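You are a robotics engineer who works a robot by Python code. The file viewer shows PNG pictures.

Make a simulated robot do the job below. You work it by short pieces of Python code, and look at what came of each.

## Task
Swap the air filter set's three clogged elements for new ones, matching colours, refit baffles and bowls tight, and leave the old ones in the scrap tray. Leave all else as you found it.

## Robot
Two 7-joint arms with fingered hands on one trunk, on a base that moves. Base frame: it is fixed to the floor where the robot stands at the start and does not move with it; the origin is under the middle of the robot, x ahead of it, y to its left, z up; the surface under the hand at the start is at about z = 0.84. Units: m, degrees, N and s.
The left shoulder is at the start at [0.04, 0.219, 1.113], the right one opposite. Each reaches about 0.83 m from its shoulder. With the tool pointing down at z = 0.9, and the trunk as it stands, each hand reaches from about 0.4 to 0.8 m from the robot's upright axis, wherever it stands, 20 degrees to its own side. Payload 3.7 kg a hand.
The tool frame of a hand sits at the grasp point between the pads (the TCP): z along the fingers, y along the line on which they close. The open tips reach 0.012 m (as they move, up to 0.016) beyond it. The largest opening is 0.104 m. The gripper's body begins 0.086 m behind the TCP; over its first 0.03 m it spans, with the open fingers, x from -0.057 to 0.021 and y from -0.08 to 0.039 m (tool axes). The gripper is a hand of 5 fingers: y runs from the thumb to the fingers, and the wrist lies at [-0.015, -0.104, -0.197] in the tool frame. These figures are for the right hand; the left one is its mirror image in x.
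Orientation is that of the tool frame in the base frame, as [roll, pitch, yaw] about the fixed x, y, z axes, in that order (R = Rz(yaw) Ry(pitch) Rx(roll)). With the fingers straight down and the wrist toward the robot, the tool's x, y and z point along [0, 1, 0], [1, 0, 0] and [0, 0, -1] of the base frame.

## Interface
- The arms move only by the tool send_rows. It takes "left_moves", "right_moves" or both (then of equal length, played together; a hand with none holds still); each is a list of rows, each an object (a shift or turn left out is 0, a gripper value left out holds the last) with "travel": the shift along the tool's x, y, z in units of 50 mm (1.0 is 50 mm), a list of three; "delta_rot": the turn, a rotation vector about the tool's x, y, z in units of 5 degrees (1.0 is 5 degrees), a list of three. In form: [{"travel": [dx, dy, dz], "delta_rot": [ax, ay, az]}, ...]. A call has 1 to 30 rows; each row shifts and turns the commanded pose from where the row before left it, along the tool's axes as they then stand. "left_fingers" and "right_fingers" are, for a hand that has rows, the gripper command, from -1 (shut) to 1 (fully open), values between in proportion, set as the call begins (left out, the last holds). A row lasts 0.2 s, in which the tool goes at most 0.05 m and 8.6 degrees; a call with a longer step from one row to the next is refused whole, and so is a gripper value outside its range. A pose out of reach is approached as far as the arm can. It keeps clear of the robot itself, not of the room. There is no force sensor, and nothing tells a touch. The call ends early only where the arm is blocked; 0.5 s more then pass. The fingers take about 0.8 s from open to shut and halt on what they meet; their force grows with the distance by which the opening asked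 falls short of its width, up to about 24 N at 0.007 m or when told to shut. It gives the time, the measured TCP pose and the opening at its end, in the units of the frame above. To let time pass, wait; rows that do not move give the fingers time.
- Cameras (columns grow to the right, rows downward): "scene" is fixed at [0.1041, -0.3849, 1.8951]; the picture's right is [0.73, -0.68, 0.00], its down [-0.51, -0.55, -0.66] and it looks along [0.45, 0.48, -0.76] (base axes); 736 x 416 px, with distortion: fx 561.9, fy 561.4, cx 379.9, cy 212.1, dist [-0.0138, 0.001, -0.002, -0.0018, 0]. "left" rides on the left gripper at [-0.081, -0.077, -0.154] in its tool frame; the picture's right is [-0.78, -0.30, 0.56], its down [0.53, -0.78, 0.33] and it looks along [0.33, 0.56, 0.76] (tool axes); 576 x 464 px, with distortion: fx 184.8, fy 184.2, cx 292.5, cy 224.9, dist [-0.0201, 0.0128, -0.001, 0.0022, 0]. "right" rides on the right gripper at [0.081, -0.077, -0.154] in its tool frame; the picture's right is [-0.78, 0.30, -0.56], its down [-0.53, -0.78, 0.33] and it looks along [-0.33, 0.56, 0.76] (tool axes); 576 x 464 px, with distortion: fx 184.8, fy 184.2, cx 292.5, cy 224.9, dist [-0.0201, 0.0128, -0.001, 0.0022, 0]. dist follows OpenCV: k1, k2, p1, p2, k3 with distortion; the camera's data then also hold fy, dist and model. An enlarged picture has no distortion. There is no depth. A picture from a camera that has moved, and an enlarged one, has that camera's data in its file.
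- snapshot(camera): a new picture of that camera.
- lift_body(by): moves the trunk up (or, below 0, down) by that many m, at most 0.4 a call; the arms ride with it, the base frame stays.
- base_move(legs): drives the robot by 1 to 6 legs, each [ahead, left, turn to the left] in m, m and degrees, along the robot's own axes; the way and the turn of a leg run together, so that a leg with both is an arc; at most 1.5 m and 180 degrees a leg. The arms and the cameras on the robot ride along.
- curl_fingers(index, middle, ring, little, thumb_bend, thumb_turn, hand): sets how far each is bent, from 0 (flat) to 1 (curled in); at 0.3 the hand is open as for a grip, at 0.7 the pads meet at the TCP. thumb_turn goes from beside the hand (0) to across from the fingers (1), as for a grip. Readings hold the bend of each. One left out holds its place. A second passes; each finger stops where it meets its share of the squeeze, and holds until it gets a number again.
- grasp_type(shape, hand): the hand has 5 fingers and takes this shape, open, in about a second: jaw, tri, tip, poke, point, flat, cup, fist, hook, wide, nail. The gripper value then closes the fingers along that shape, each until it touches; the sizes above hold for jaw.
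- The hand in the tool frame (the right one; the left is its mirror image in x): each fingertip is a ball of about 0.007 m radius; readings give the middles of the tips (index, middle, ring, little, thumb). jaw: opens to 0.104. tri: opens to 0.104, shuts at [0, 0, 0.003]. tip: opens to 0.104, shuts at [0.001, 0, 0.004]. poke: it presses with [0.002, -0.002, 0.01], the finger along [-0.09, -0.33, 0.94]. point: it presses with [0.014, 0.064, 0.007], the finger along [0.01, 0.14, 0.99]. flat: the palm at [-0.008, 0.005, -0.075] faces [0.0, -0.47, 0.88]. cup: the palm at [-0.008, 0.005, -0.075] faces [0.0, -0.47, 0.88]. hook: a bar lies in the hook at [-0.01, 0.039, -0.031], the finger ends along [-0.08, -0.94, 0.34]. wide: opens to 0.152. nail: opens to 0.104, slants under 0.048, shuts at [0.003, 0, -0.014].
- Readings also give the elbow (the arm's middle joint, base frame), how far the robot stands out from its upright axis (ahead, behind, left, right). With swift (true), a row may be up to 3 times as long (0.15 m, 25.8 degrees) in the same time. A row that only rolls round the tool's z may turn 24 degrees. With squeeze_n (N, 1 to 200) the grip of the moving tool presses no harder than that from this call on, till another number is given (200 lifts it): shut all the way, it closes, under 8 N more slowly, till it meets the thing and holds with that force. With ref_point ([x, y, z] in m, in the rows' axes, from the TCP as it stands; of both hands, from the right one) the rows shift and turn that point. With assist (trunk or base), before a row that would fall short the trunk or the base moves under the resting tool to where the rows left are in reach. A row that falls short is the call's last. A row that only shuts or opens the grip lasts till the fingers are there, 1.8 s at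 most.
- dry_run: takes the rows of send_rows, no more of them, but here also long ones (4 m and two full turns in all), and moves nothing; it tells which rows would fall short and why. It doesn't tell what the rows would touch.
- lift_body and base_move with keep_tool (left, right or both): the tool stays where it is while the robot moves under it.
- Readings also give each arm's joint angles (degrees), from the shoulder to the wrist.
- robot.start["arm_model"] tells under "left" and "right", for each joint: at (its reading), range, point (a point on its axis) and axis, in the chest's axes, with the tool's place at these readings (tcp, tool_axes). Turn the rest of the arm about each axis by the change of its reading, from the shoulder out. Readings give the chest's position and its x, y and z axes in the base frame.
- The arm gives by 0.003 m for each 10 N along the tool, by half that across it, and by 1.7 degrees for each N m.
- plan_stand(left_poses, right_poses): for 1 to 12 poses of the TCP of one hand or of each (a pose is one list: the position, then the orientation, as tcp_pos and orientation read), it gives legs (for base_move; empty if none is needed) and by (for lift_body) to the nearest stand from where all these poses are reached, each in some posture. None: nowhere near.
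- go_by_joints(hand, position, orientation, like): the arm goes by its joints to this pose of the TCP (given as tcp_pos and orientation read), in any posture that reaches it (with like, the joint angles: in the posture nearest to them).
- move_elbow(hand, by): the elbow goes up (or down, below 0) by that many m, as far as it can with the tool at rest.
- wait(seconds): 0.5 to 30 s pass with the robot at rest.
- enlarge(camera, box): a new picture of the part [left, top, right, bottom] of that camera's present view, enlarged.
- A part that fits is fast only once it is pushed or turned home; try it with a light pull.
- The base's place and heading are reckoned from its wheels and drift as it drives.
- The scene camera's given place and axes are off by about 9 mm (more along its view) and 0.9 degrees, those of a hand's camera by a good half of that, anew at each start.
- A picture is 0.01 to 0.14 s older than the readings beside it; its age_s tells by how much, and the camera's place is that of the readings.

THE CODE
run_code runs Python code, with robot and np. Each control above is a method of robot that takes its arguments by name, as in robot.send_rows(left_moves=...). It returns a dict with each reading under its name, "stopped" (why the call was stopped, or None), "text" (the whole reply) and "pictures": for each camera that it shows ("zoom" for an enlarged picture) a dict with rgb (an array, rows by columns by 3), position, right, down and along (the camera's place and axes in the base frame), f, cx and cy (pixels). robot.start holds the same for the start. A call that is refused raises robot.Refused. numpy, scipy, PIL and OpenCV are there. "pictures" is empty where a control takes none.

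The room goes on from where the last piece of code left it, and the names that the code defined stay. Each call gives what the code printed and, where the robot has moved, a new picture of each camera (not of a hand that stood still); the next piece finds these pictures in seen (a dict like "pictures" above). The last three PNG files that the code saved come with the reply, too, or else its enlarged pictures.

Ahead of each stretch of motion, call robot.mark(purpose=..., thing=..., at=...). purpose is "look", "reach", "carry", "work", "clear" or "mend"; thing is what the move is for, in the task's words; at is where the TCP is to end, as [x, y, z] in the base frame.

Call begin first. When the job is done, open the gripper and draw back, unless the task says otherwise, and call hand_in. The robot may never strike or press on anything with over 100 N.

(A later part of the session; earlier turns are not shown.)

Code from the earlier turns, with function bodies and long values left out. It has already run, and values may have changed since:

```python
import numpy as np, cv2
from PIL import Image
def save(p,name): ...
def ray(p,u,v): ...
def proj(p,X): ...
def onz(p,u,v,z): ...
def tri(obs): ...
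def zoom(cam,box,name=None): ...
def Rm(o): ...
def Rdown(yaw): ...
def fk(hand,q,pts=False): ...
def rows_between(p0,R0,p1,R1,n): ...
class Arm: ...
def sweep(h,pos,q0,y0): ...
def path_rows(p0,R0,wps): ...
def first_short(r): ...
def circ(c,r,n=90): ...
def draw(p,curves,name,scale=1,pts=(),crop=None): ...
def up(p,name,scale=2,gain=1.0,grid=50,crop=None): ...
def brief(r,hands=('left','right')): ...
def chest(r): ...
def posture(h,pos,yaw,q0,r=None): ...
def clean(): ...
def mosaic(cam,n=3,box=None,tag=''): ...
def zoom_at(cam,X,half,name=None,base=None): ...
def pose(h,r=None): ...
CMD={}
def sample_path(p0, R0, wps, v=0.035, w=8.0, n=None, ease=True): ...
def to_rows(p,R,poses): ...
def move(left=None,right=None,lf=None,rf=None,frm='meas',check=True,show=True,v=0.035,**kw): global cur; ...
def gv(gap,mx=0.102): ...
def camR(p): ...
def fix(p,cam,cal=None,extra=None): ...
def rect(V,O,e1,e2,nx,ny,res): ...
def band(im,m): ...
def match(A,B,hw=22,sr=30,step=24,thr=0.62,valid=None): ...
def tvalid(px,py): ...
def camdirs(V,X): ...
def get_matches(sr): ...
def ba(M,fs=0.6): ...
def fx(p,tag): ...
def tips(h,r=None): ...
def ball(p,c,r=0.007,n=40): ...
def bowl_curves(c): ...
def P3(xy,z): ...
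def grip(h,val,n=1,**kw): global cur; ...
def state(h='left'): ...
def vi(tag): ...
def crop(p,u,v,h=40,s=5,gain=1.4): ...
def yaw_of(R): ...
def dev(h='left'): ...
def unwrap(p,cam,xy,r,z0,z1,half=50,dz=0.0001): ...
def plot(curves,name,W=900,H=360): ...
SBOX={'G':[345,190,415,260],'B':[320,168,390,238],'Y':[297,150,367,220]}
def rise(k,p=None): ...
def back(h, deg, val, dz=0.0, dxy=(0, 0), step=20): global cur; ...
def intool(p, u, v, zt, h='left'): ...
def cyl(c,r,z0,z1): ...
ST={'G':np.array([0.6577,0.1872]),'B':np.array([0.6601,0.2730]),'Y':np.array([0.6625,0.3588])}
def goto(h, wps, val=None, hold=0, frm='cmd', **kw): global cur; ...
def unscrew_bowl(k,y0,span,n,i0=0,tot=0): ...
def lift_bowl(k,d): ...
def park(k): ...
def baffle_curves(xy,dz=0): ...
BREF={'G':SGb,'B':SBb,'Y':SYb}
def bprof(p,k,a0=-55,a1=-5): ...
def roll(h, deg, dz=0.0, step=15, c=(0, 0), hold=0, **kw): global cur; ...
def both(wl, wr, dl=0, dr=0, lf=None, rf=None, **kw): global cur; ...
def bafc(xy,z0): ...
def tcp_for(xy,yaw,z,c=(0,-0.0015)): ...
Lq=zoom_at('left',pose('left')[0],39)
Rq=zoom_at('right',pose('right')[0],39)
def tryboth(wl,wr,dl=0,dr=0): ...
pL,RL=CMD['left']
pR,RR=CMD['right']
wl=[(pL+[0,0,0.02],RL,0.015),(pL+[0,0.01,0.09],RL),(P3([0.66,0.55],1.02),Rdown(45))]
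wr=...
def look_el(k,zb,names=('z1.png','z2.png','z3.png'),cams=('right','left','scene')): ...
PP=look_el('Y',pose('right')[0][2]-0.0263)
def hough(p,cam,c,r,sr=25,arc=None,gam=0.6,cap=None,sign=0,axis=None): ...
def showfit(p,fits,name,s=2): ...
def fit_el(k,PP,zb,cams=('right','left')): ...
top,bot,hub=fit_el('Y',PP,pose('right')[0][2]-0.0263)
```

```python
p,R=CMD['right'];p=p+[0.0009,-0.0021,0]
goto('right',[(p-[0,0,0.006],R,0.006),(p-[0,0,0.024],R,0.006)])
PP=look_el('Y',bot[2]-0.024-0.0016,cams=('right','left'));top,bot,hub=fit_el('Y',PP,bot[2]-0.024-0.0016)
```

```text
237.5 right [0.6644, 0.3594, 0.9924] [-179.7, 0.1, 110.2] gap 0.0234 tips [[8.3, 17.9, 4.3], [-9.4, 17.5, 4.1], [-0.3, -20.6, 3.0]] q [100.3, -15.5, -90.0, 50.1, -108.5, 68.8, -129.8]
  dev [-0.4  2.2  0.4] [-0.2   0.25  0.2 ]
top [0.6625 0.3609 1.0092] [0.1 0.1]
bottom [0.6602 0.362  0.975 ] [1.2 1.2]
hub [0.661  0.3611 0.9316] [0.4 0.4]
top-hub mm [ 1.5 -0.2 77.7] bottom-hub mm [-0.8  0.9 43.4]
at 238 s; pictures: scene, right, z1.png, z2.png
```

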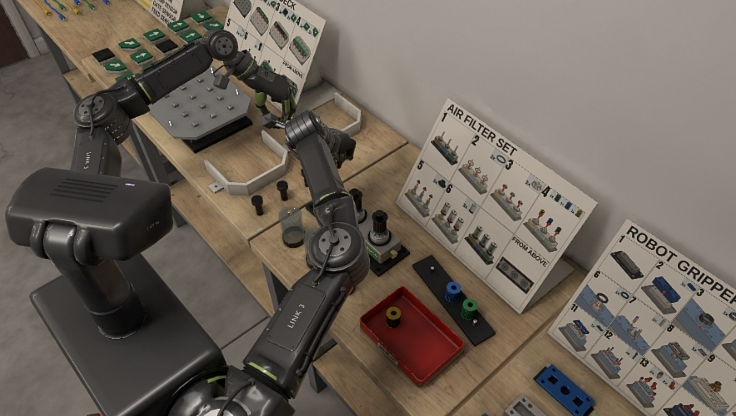

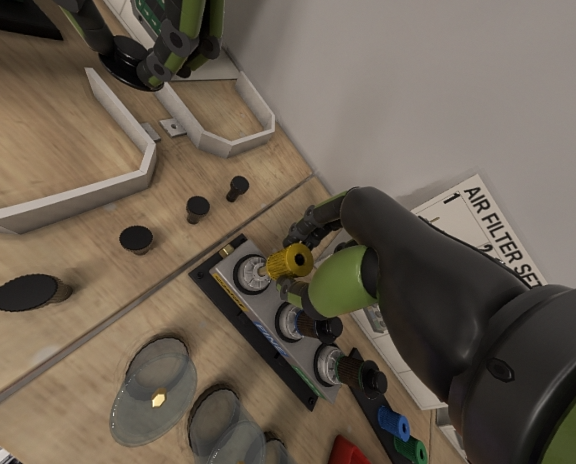

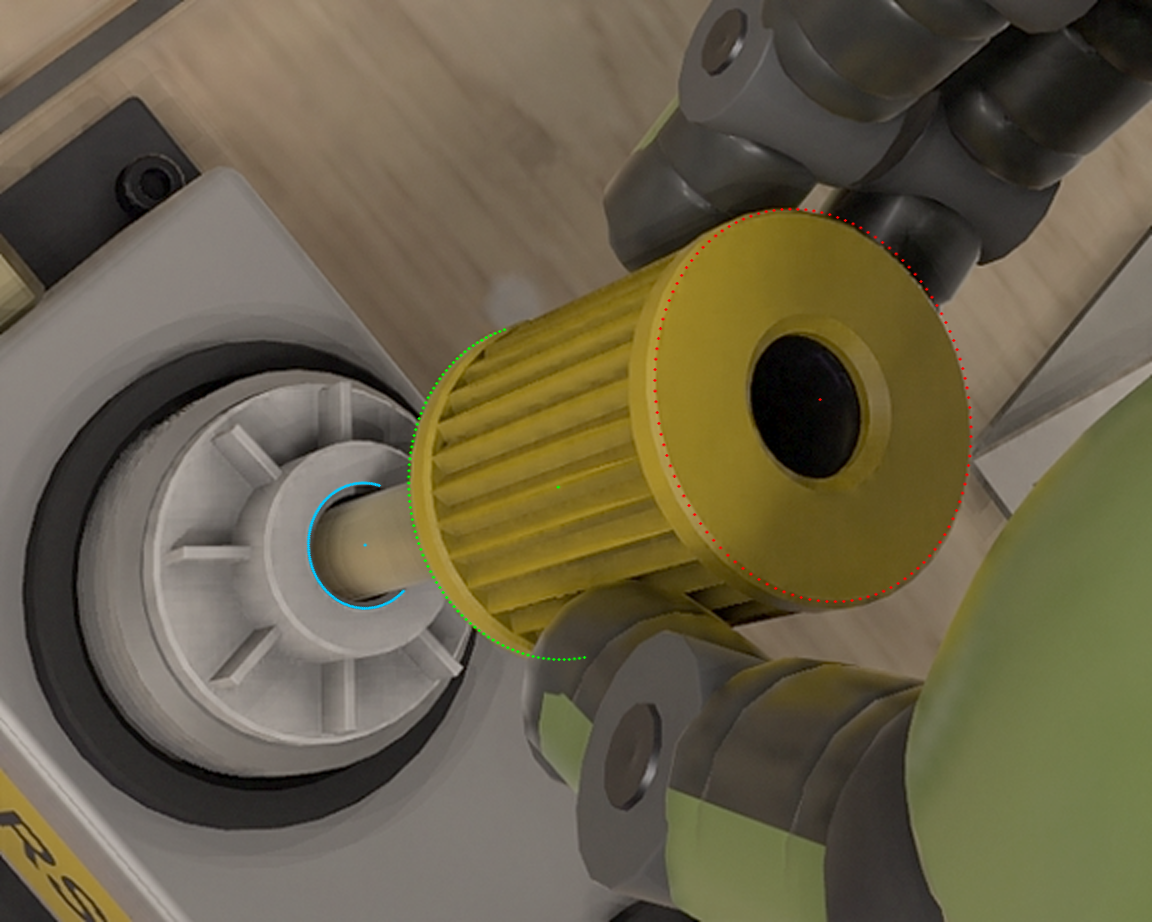

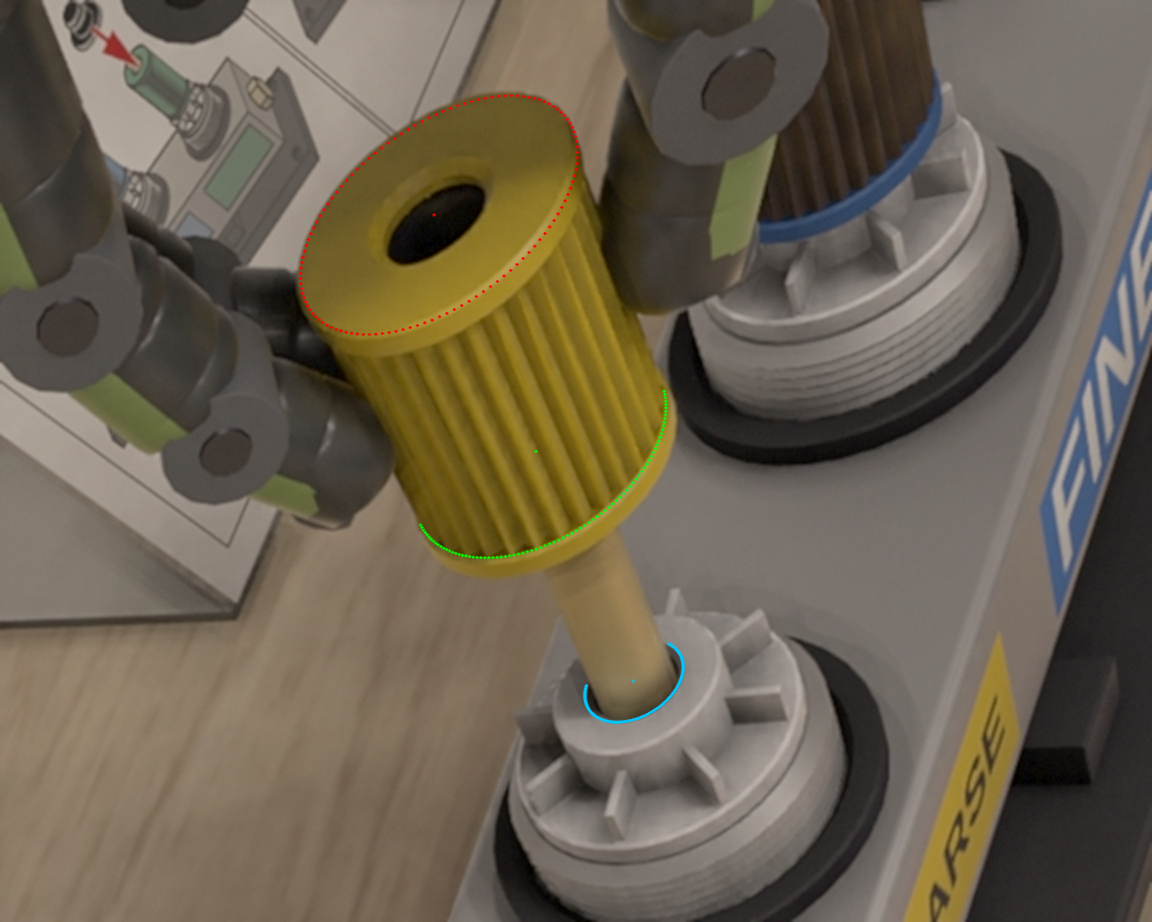

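```python
p,R=CMD['right']
goto('right',[(p-[0.0004,0,0.030],R,0.012),(p-[0.0004,0,0.0385],R,0.005)])
PP={c:zoom_at(c,P3(ST['Y'],0.95),39) for c in ('right','left')}
for c,nm in (('right','z1.png'),('left','z2.png')): draw(fix(PP[c],c),cyl(ST['Y'],0.015,0.9295,0.969),nm,2)
```

```text
239.8 right [0.6634, 0.3568, 0.9539] [-179.8, 0.0, 110.2] gap 0.0207 tips [[7.8, 16.8, 4.5], [-9.4, 17.5, 4.1], [0.9, -20.7, 3.1]] q [96.9, -14.4, -92.8, 53.1, -111.2, 65.9, -126.5]
  dev [-1.  -0.4  0.4] [-0.07  0.19  0.2 ]
at 240 s; pictures: scene, right, z1.png, z2.png
```

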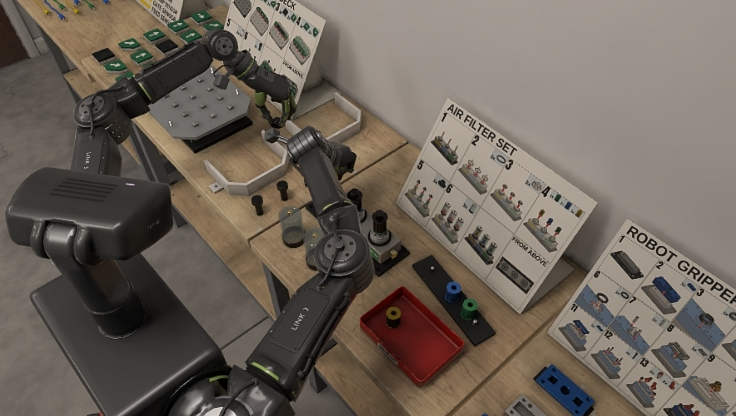

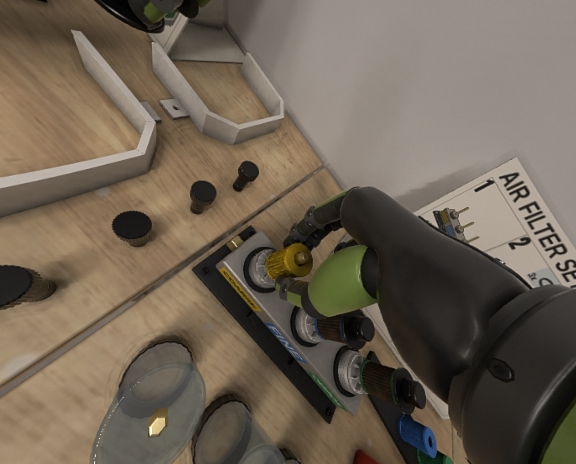

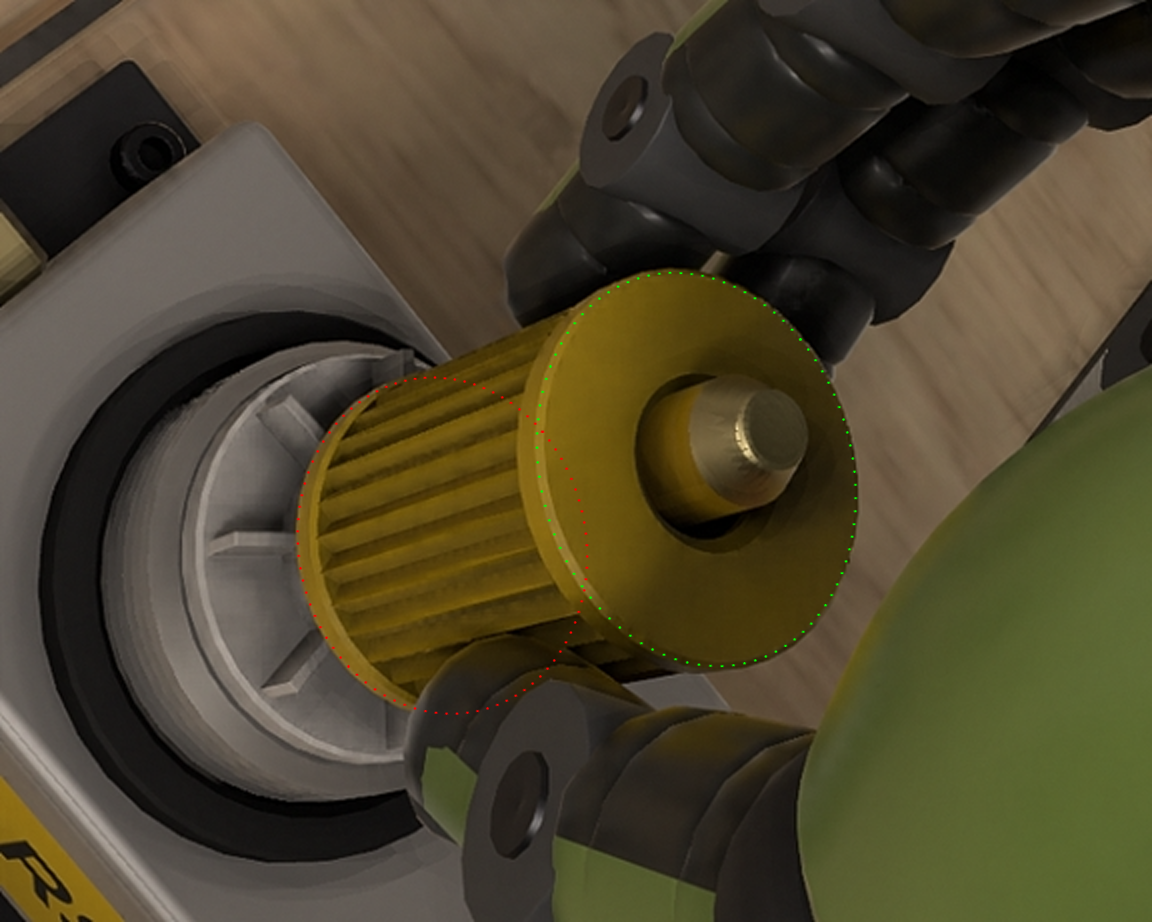

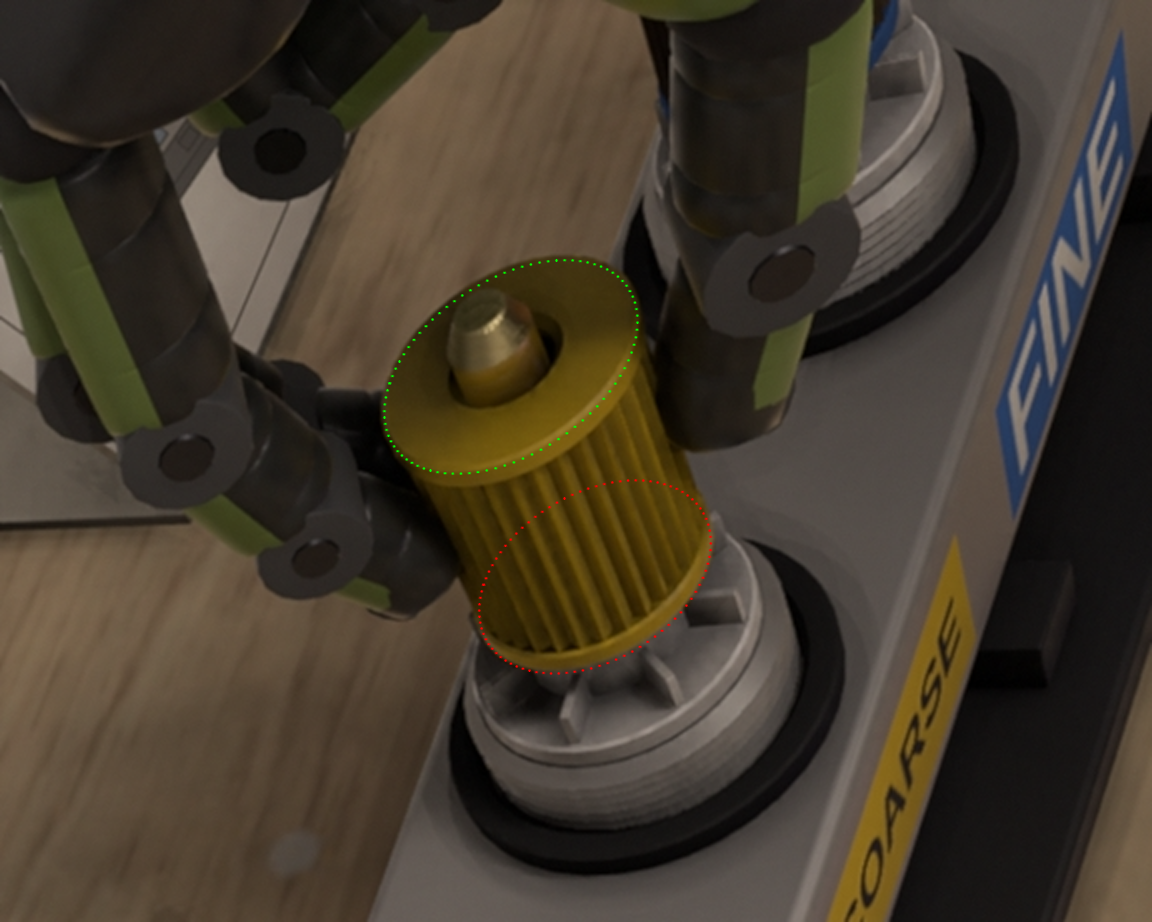

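```python
def inhand_baffle(zt,name='z1.png'):
    # zt: height of the baffle's underside under the TCP, in the cameras' gauge
    P,R=pose('left');p=zoom_at('left',P,39);c=P-R@np.array([0,0.002,0])
    f1=hough(p,'left',c+[0,0,-zt+0.0146],0.0093,20,gam=0.45,cap=0.02);f2=hough(p,'left',c+[0,0,-zt+0.0005],0.018,20,arc=(-70,60),gam=0.45)
    showfit(p,[f1,f2],name)
    a,b=intool(p,*f1[0],zt-0.0146),intool(p,*f2[0],zt-0.0005);print('knob top in tool',(a*1000).round(1),'disc',(b*1000).round(1));return a,b
a,b=inhand_baffle(0.0124)
robot.mark(purpose='clear',thing="new coarse (yellow) element",at=[0.66,0.05,1.04])
p,R=CMD['right']
goto('right',[(P3(p,0.975),R,0.015),(P3(p,1.015),R,0.03)],val=gv(0.048),hold=2)
```

```text
knob top in tool [ 1.7 -0.6 -2.2] disc [ 2.  -1.7 11.9]
242.8 right [0.6637, 0.3555, 1.0139] [-179.7, 0.1, 110.2] gap 0.0481 tips [[8.7, 30.9, 4.2], [-7.9, 32.2, 4.4], [-0.3, -32.5, 2.9]] q [102.7, -15.2, -88.9, 49.8, -106.7, 70.3, -131.0]
  dev [-0.7 -1.7 -1.1] [-0.2   0.25  0.2 ]
at 243 s; pictures: scene, right, z1.png
```

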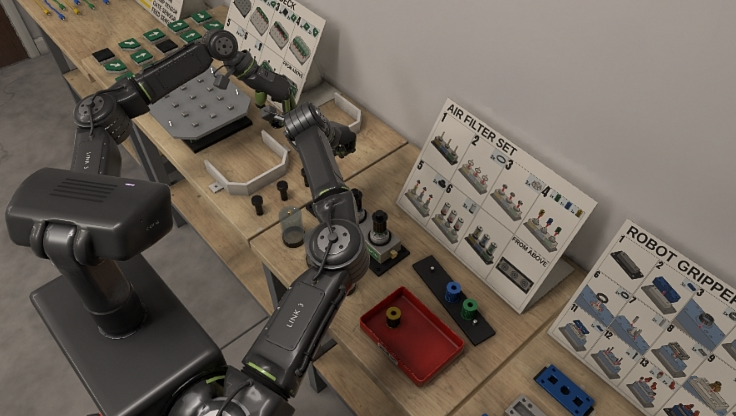

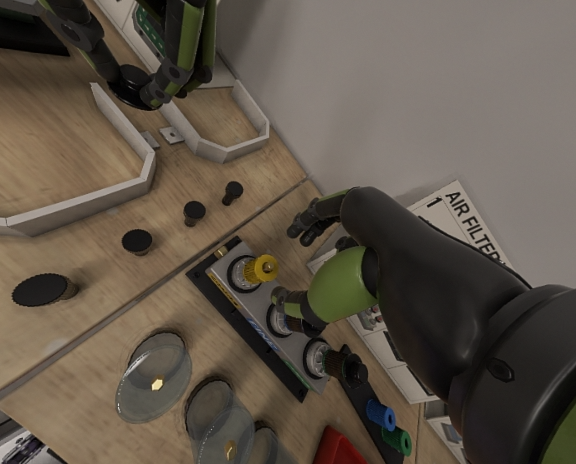

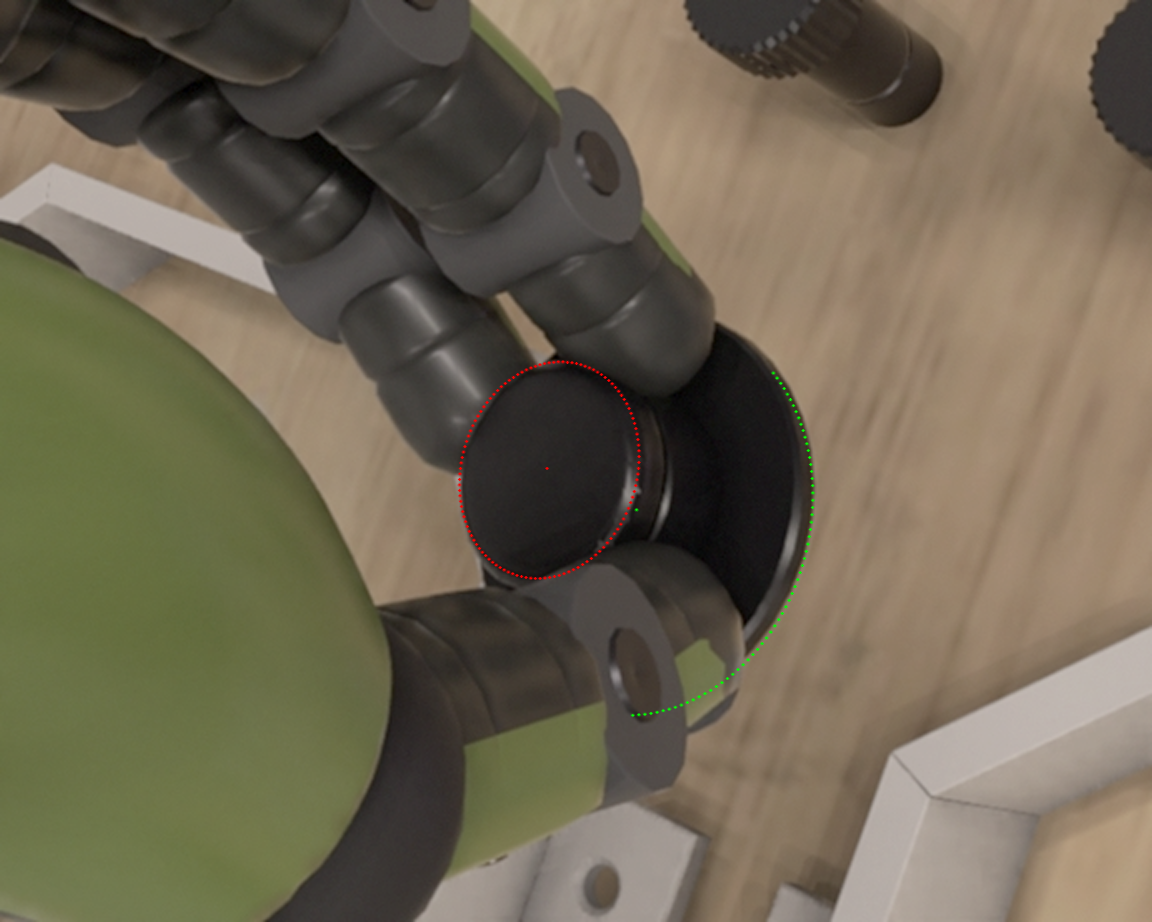

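```python
robot.mark(purpose='carry',thing="coarse station's baffle",at=[0.6625,0.3588,0.981])
cb=(0.0015,-0.0015)
RSTAND=(P3([0.66,0.05],1.04),Rdown(120))
both([(tcp_for(ST['Y'],45,1.015,cb),Rdown(45)),(tcp_for(ST['Y'],45,0.999,cb),Rdown(45),0.012)],[(P3([0.66,0.30],1.04),Rdown(112)),RSTAND],dl=4)
def look_baf(k,zb):
    cv=bafc(ST[k],zb)+[circ(P3(ST[k],0.969),0.015),circ(P3(ST[k],0.9795),0.0025)];out={}
    for c,nm in zip(('left','right','scene'),('z1.png','z2.png','z3.png')):
        p=zoom_at(c,P3(ST[k],0.975),39 if c!='scene' else 35);out[c]=p;q=dict(fix(p,c));q['rgb']=(255*(q['rgb']/255.)**0.65).astype(np.uint8);draw(q,cv,nm,2)
    return out
PP=look_baf('Y',0.999-0.0124)
```

```text
246.2 left [0.6615, 0.3587, 0.9976] [180.0, 0.1, 45.1] gap 0.0132 tips [[-9.7, 7.5, 4.7], [9.6, 11.6, 2.6], [-0.9, -18.2, 4.0]] q [106.5, 48.6, -98.7, 87.2, 105.2, -57.2, -8.0]
  dev [-1.   2.  -1.4] [-0.07  0.07  0.1 ]
246.2 right [0.6606, 0.0472, 1.0384] [180.0, 0.1, 119.9] gap 0.0481 tips [[8.7, 30.9, 4.2], [-7.9, 32.2, 4.4], [-0.3, -32.5, 2.9]] q [101.5, 38.3, -83.3, 91.2, -96.5, 69.4, -154.5]
  dev [ 0.6 -2.8 -1.6] [-0.09 -0.05 -0.1 ]
at 246 s; pictures: scene, right, left, z1.png, z2.png, z3.png
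```

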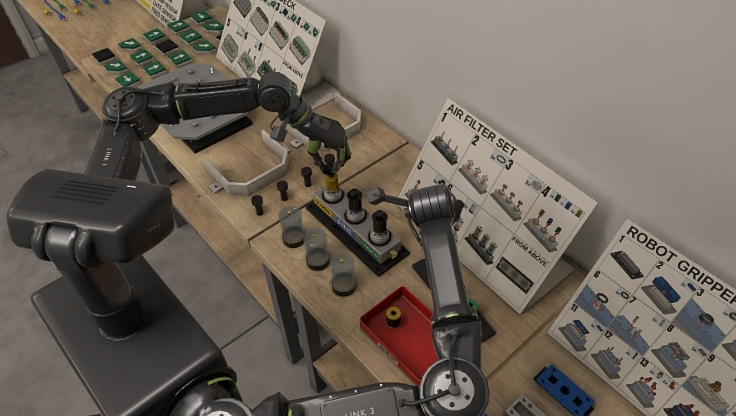

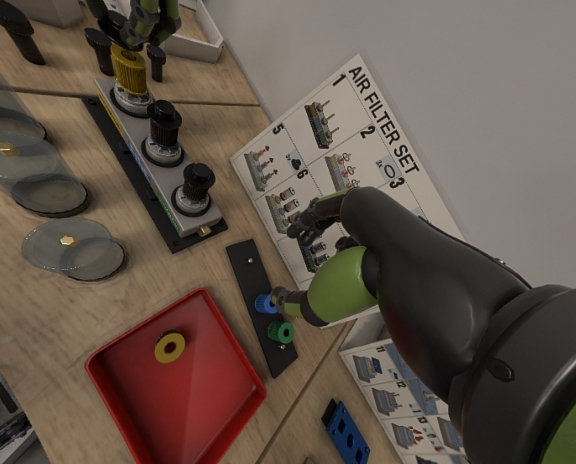

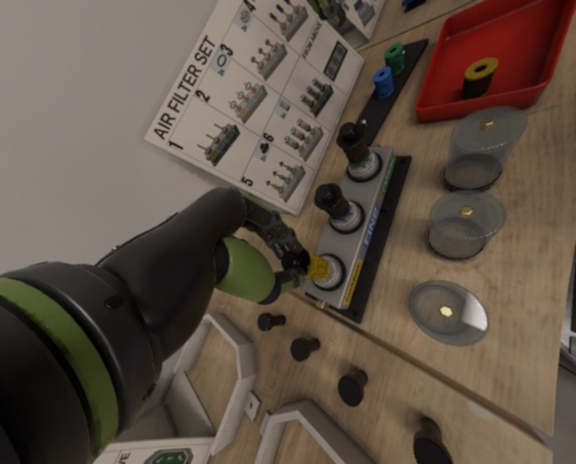

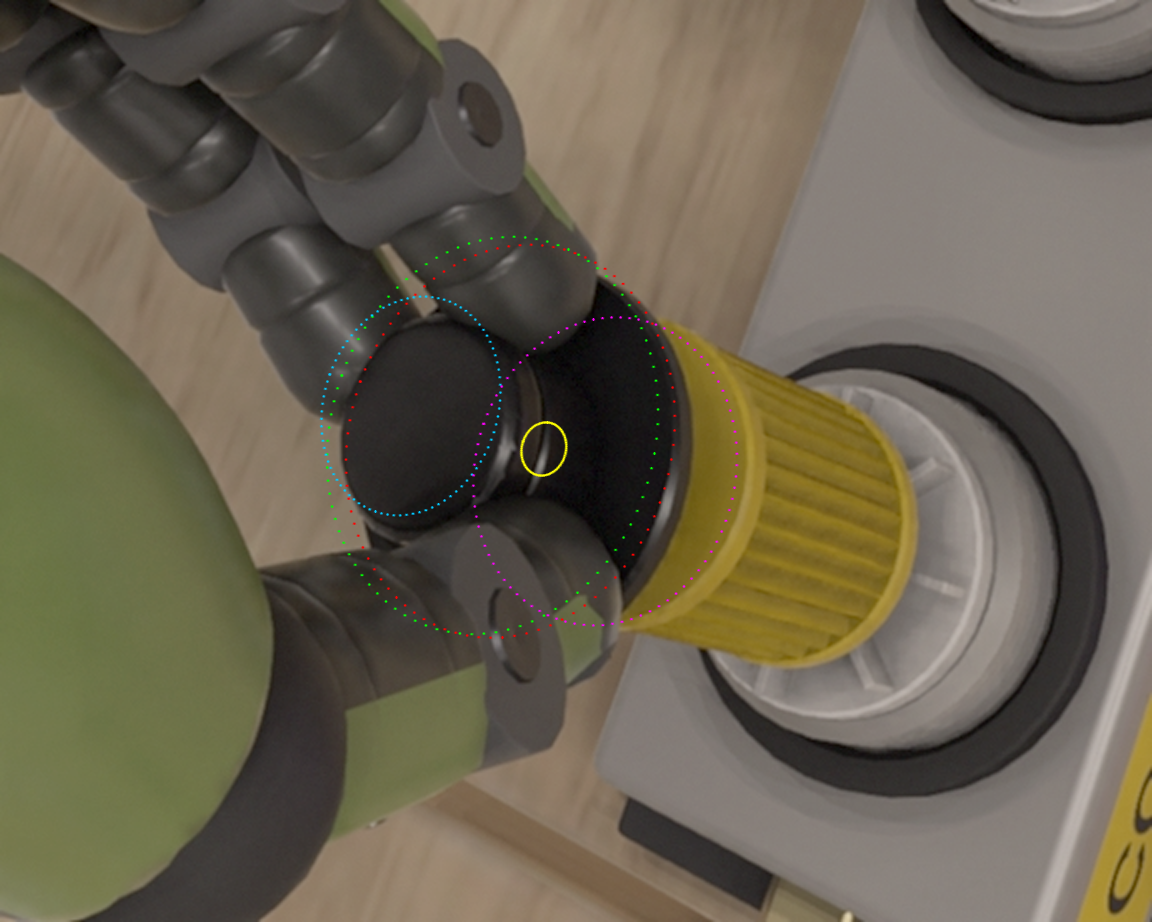

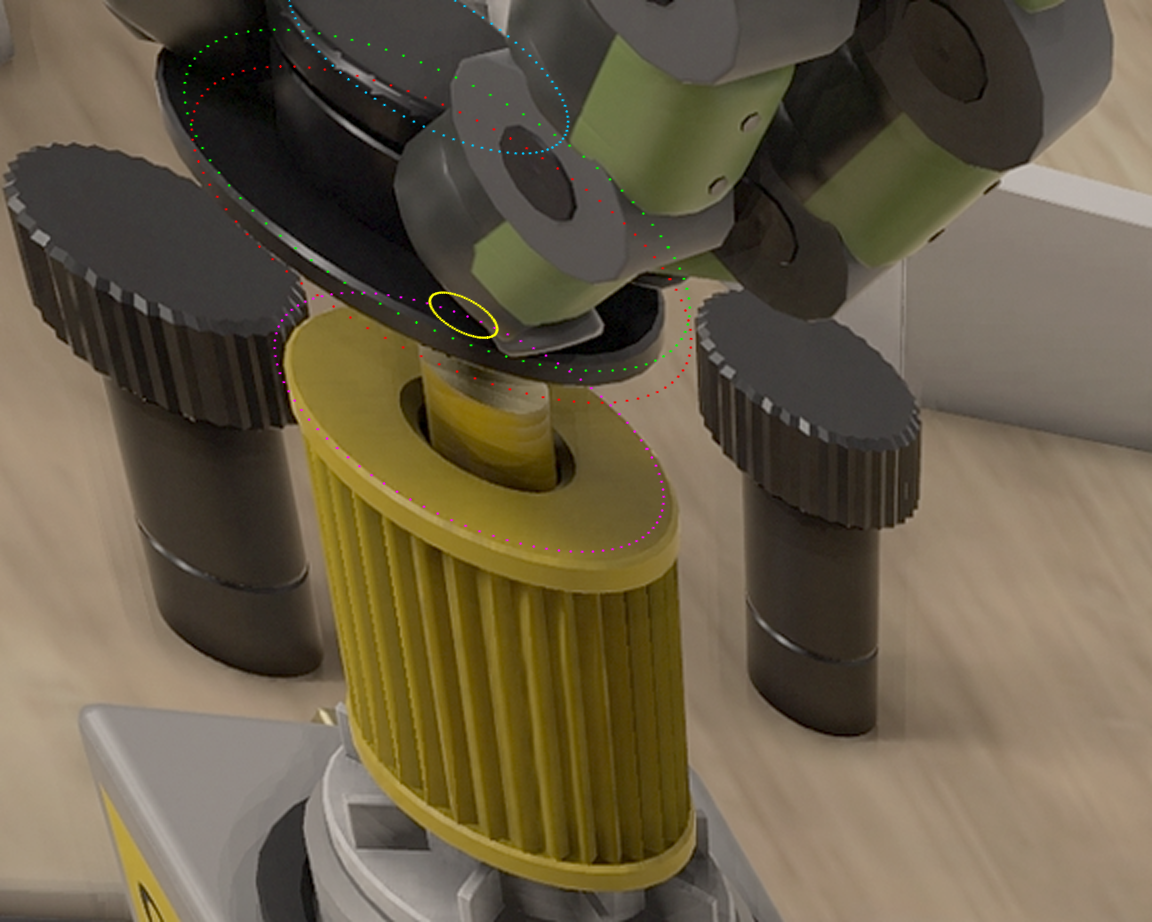

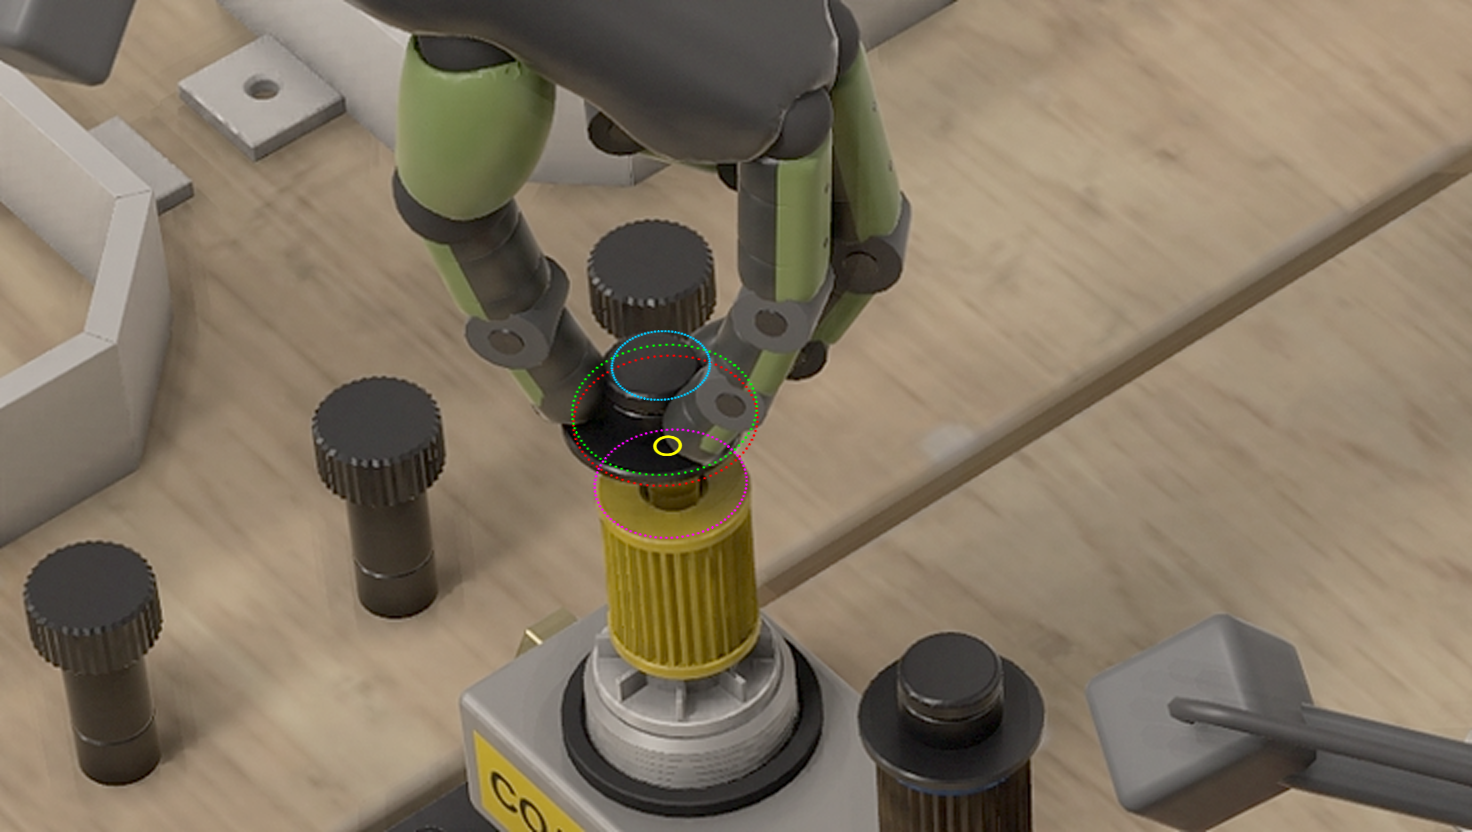

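```python
def fit_baf(k,PP,zb,cams=('left','right','scene'),arcs=None):
    F={};ims=[]
    for c in cams:
        sr={'left':16,'right':24,'scene':9}[c]
        F[c]=[hough(PP[c],c,P3(ST[k],zb+0.0004),0.018,sr,arc=(arcs or {}).get(c,(-85,85)),gam=0.5,sign=1),hough(PP[c],c,P3(ST[k],0.9295),0.015,sr//2+3,arc=(-80,80),sign=1),hough(PP[c],c,P3(ST[k],zb+0.0146),0.0093,sr,gam=0.45,cap=0.02)]
        showfit(PP[c],F[c],{'left':'z1.png','right':'z2.png','scene':'z3.png'}[c])
    # shift each camera so that it sees the element's foot on the station's axis, then triangulate the disc
    obs=[];obs2=[]
    for c in cams:
        q=dict(fix(PP[c],c));o,d=ray(q,*F[c][1][0]);X=P3(ST[k],0.9295);q['position']=o+(X-o)-d*((X-o)@d)
        obs.append((q,*F[c][0][0]))
        if c!='right': obs2.append((q,*F[c][2][0]))
    X,e=tri(obs);print('disc - axis mm',((X-P3(ST[k],0.969))*1000).round(1),(np.array(e)*1000).round(1))
    if len(obs2)>1: X2,e=tri(obs2);print('knob - axis mm',((X2-P3(ST[k],0.969))*1000).round(1),(np.array(e)*1000).round(1))
    return X-P3(ST[k],0.969)
d=fit_baf('Y',PP,0.999-0.0124)
```

```text
disc - axis mm [-1.9  1.7 16.8] [0.7 1.4 1.2]
knob - axis mm [-1.7  1.3 30.2] [0.5 0.5]
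at 246 s; pictures: z1.png, z2.png, z3.png
```

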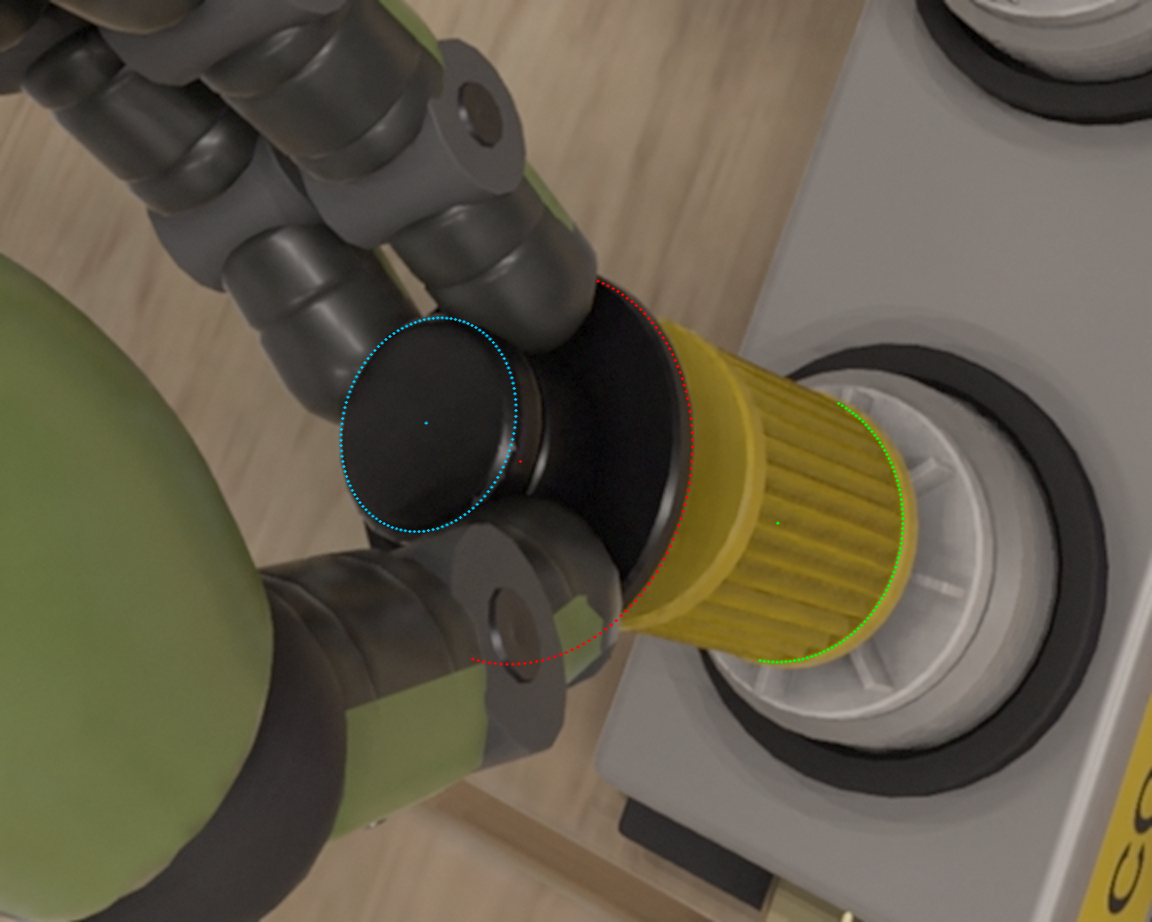

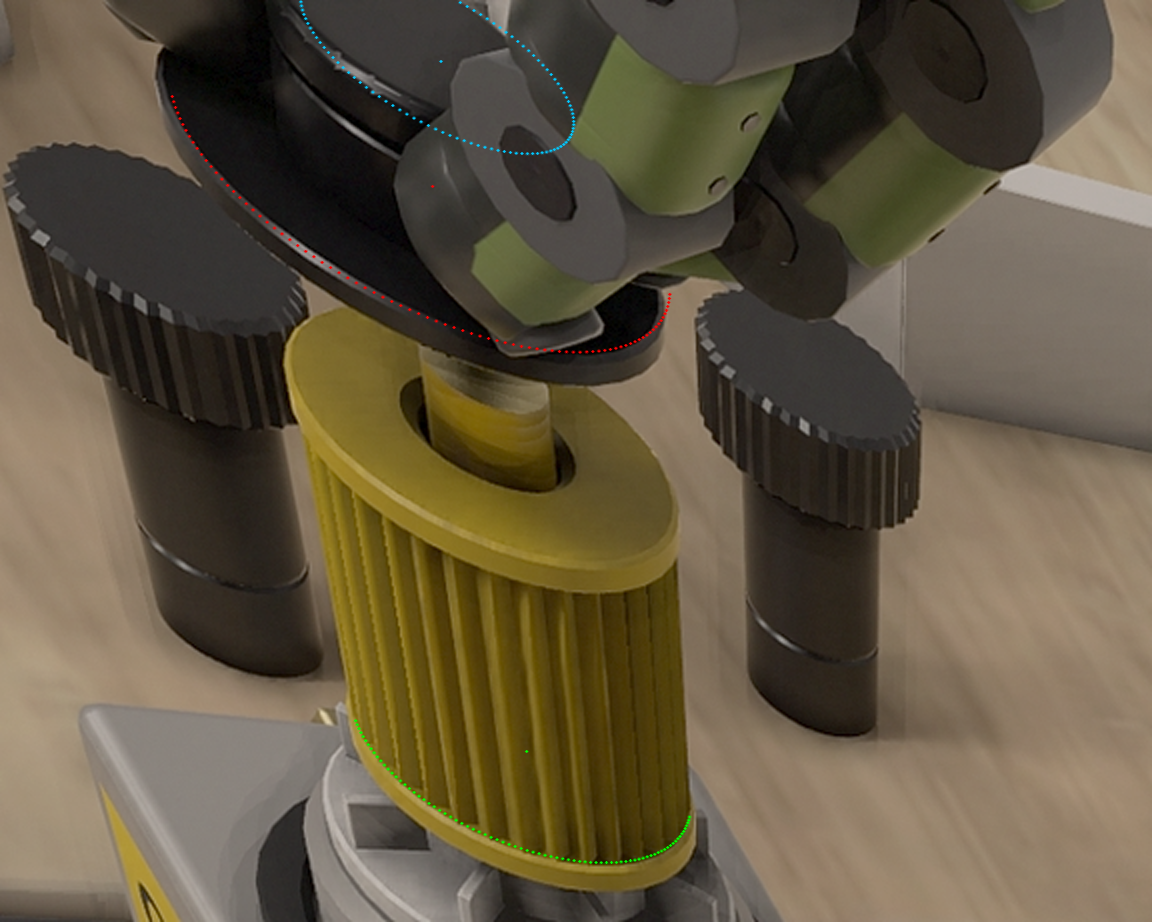

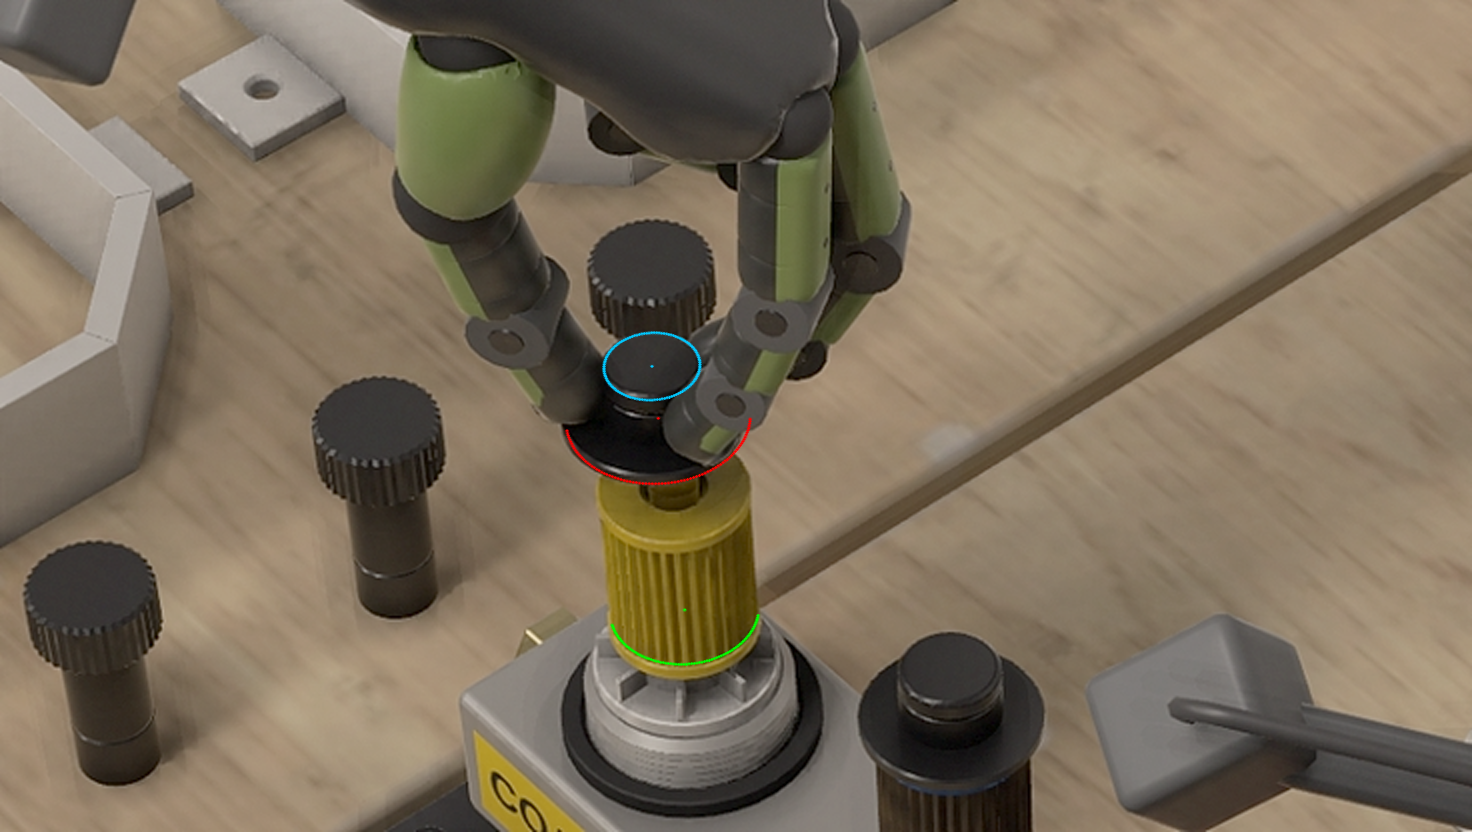

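```python
p,R=CMD['left'];p=p+[0.0017,-0.0016,0]
goto('left',[(p-[0,0,0.004],R,0.004),(p-[0,0,0.0183],R,0.004)])
def brise(k,p=None,a0=-50,a1=-5,name='z3.png'):
    p=p or zoom('scene',SBOX[k]);plot([bprof(BREF[k],k,a0,a1),bprof(p,k,a0,a1)],name);return p
def look2(k):
    a=zoom_at('left',P3(ST[k],0.97),39);b=zoom_at('right',P3(ST[k],0.975),39);c=zoom('scene',SBOX[k])
    g=lambda p:(255*(p['rgb']/255.)**0.6).astype(np.uint8)
    u,v=proj(fix(c,'scene'),P3(ST[k],0.975)).astype(int);v=max(v,77)
    cc=cv2.resize(g(c)[v-77:v+77,u-96:u+96],(576,464),interpolation=cv2.INTER_CUBIC)
    Image.fromarray(np.hstack([cv2.resize(g(a),(576,464)),cv2.resize(g(b),(576,464)),cc])).save('z1.png');return a,b,c
a,b,c=look2('Y');brise('Y',c,name='z2.png')
```

```text
247.7 left [0.6642, 0.3581, 0.9801] [179.9, 0.1, 45.1] gap 0.0134 tips [[-9.2, 8.4, 3.5], [9.6, 11.6, 2.6], [-0.9, -18.2, 4.0]] q [104.6, 48.5, -98.9, 87.5, 104.0, -55.3, -7.9]
  dev [ 0.   3.  -0.6] [-0.14 -0.    0.1 ]
at 248 s; pictures: scene, left, z1.png, z2.png
```

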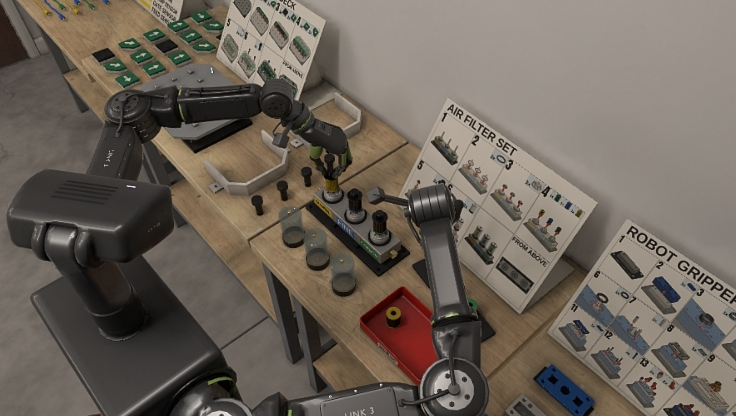

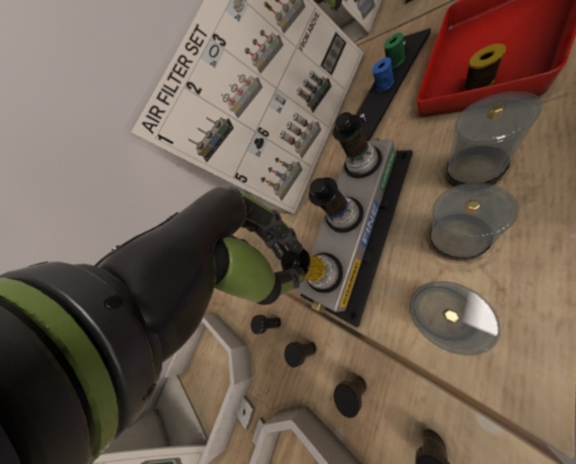

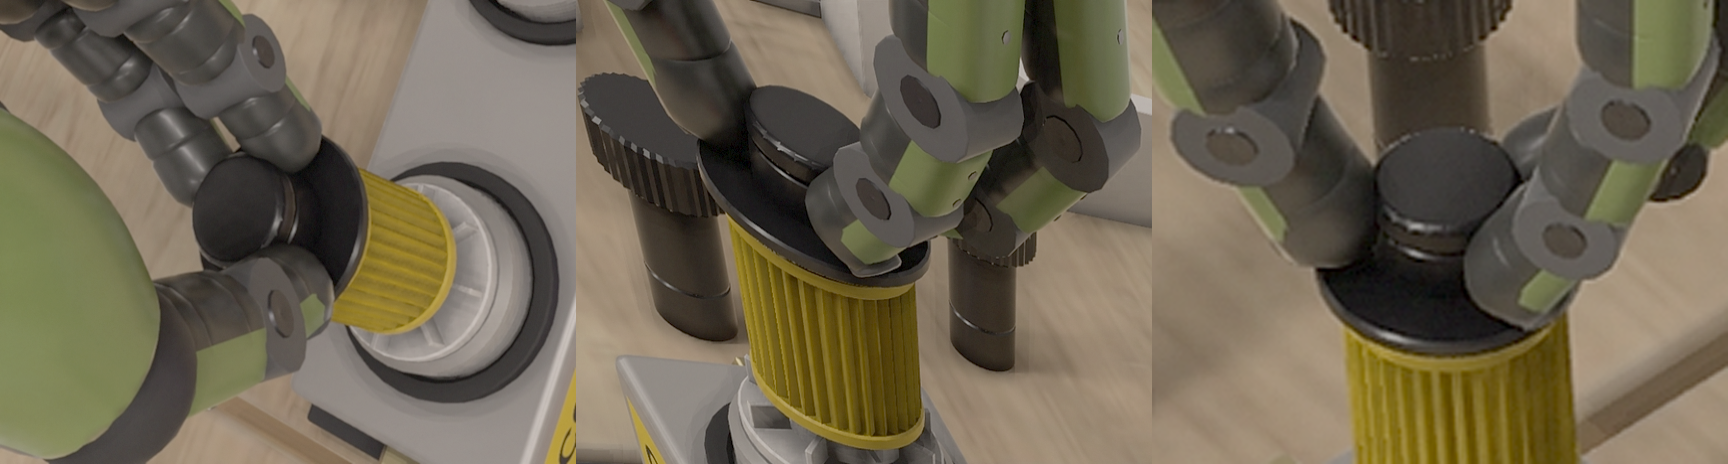

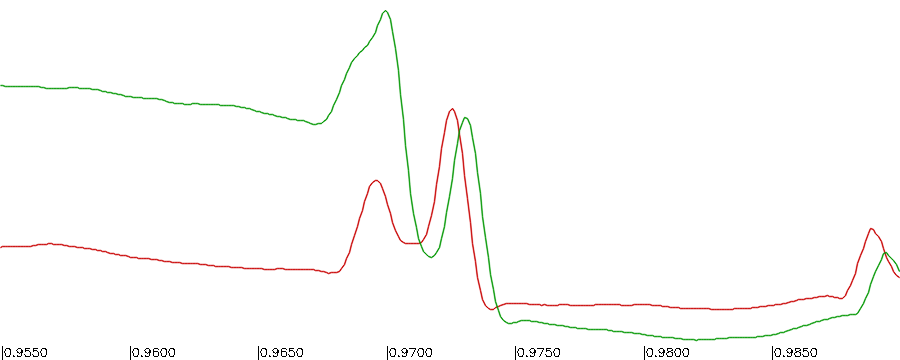

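```python
robot.mark(purpose='work',thing="coarse station's baffle",at=[0.6625,0.3588,0.975])
p,R=CMD['left'];SEAT=(p.copy(),R)
goto('left',[(p-[0,0,0.006],R,0.002)])
a,b,c=look2('Y');brise('Y',c,name='z2.png')
```

```text
248.5 left [0.6632, 0.3554, 0.9797] [179.6, 0.1, 45.1] gap 0.0123 tips [[-8.2, 6.7, 2.7], [8.6, 9.9, 3.2], [-0.9, -18.2, 4.0]] q [104.2, 48.6, -98.8, 87.6, 103.7, -54.8, -7.9]
  dev [-1.   0.3  5. ] [-0.35 -0.21  0.1 ]
at 249 s; pictures: scene, z1.png, z2.png
```

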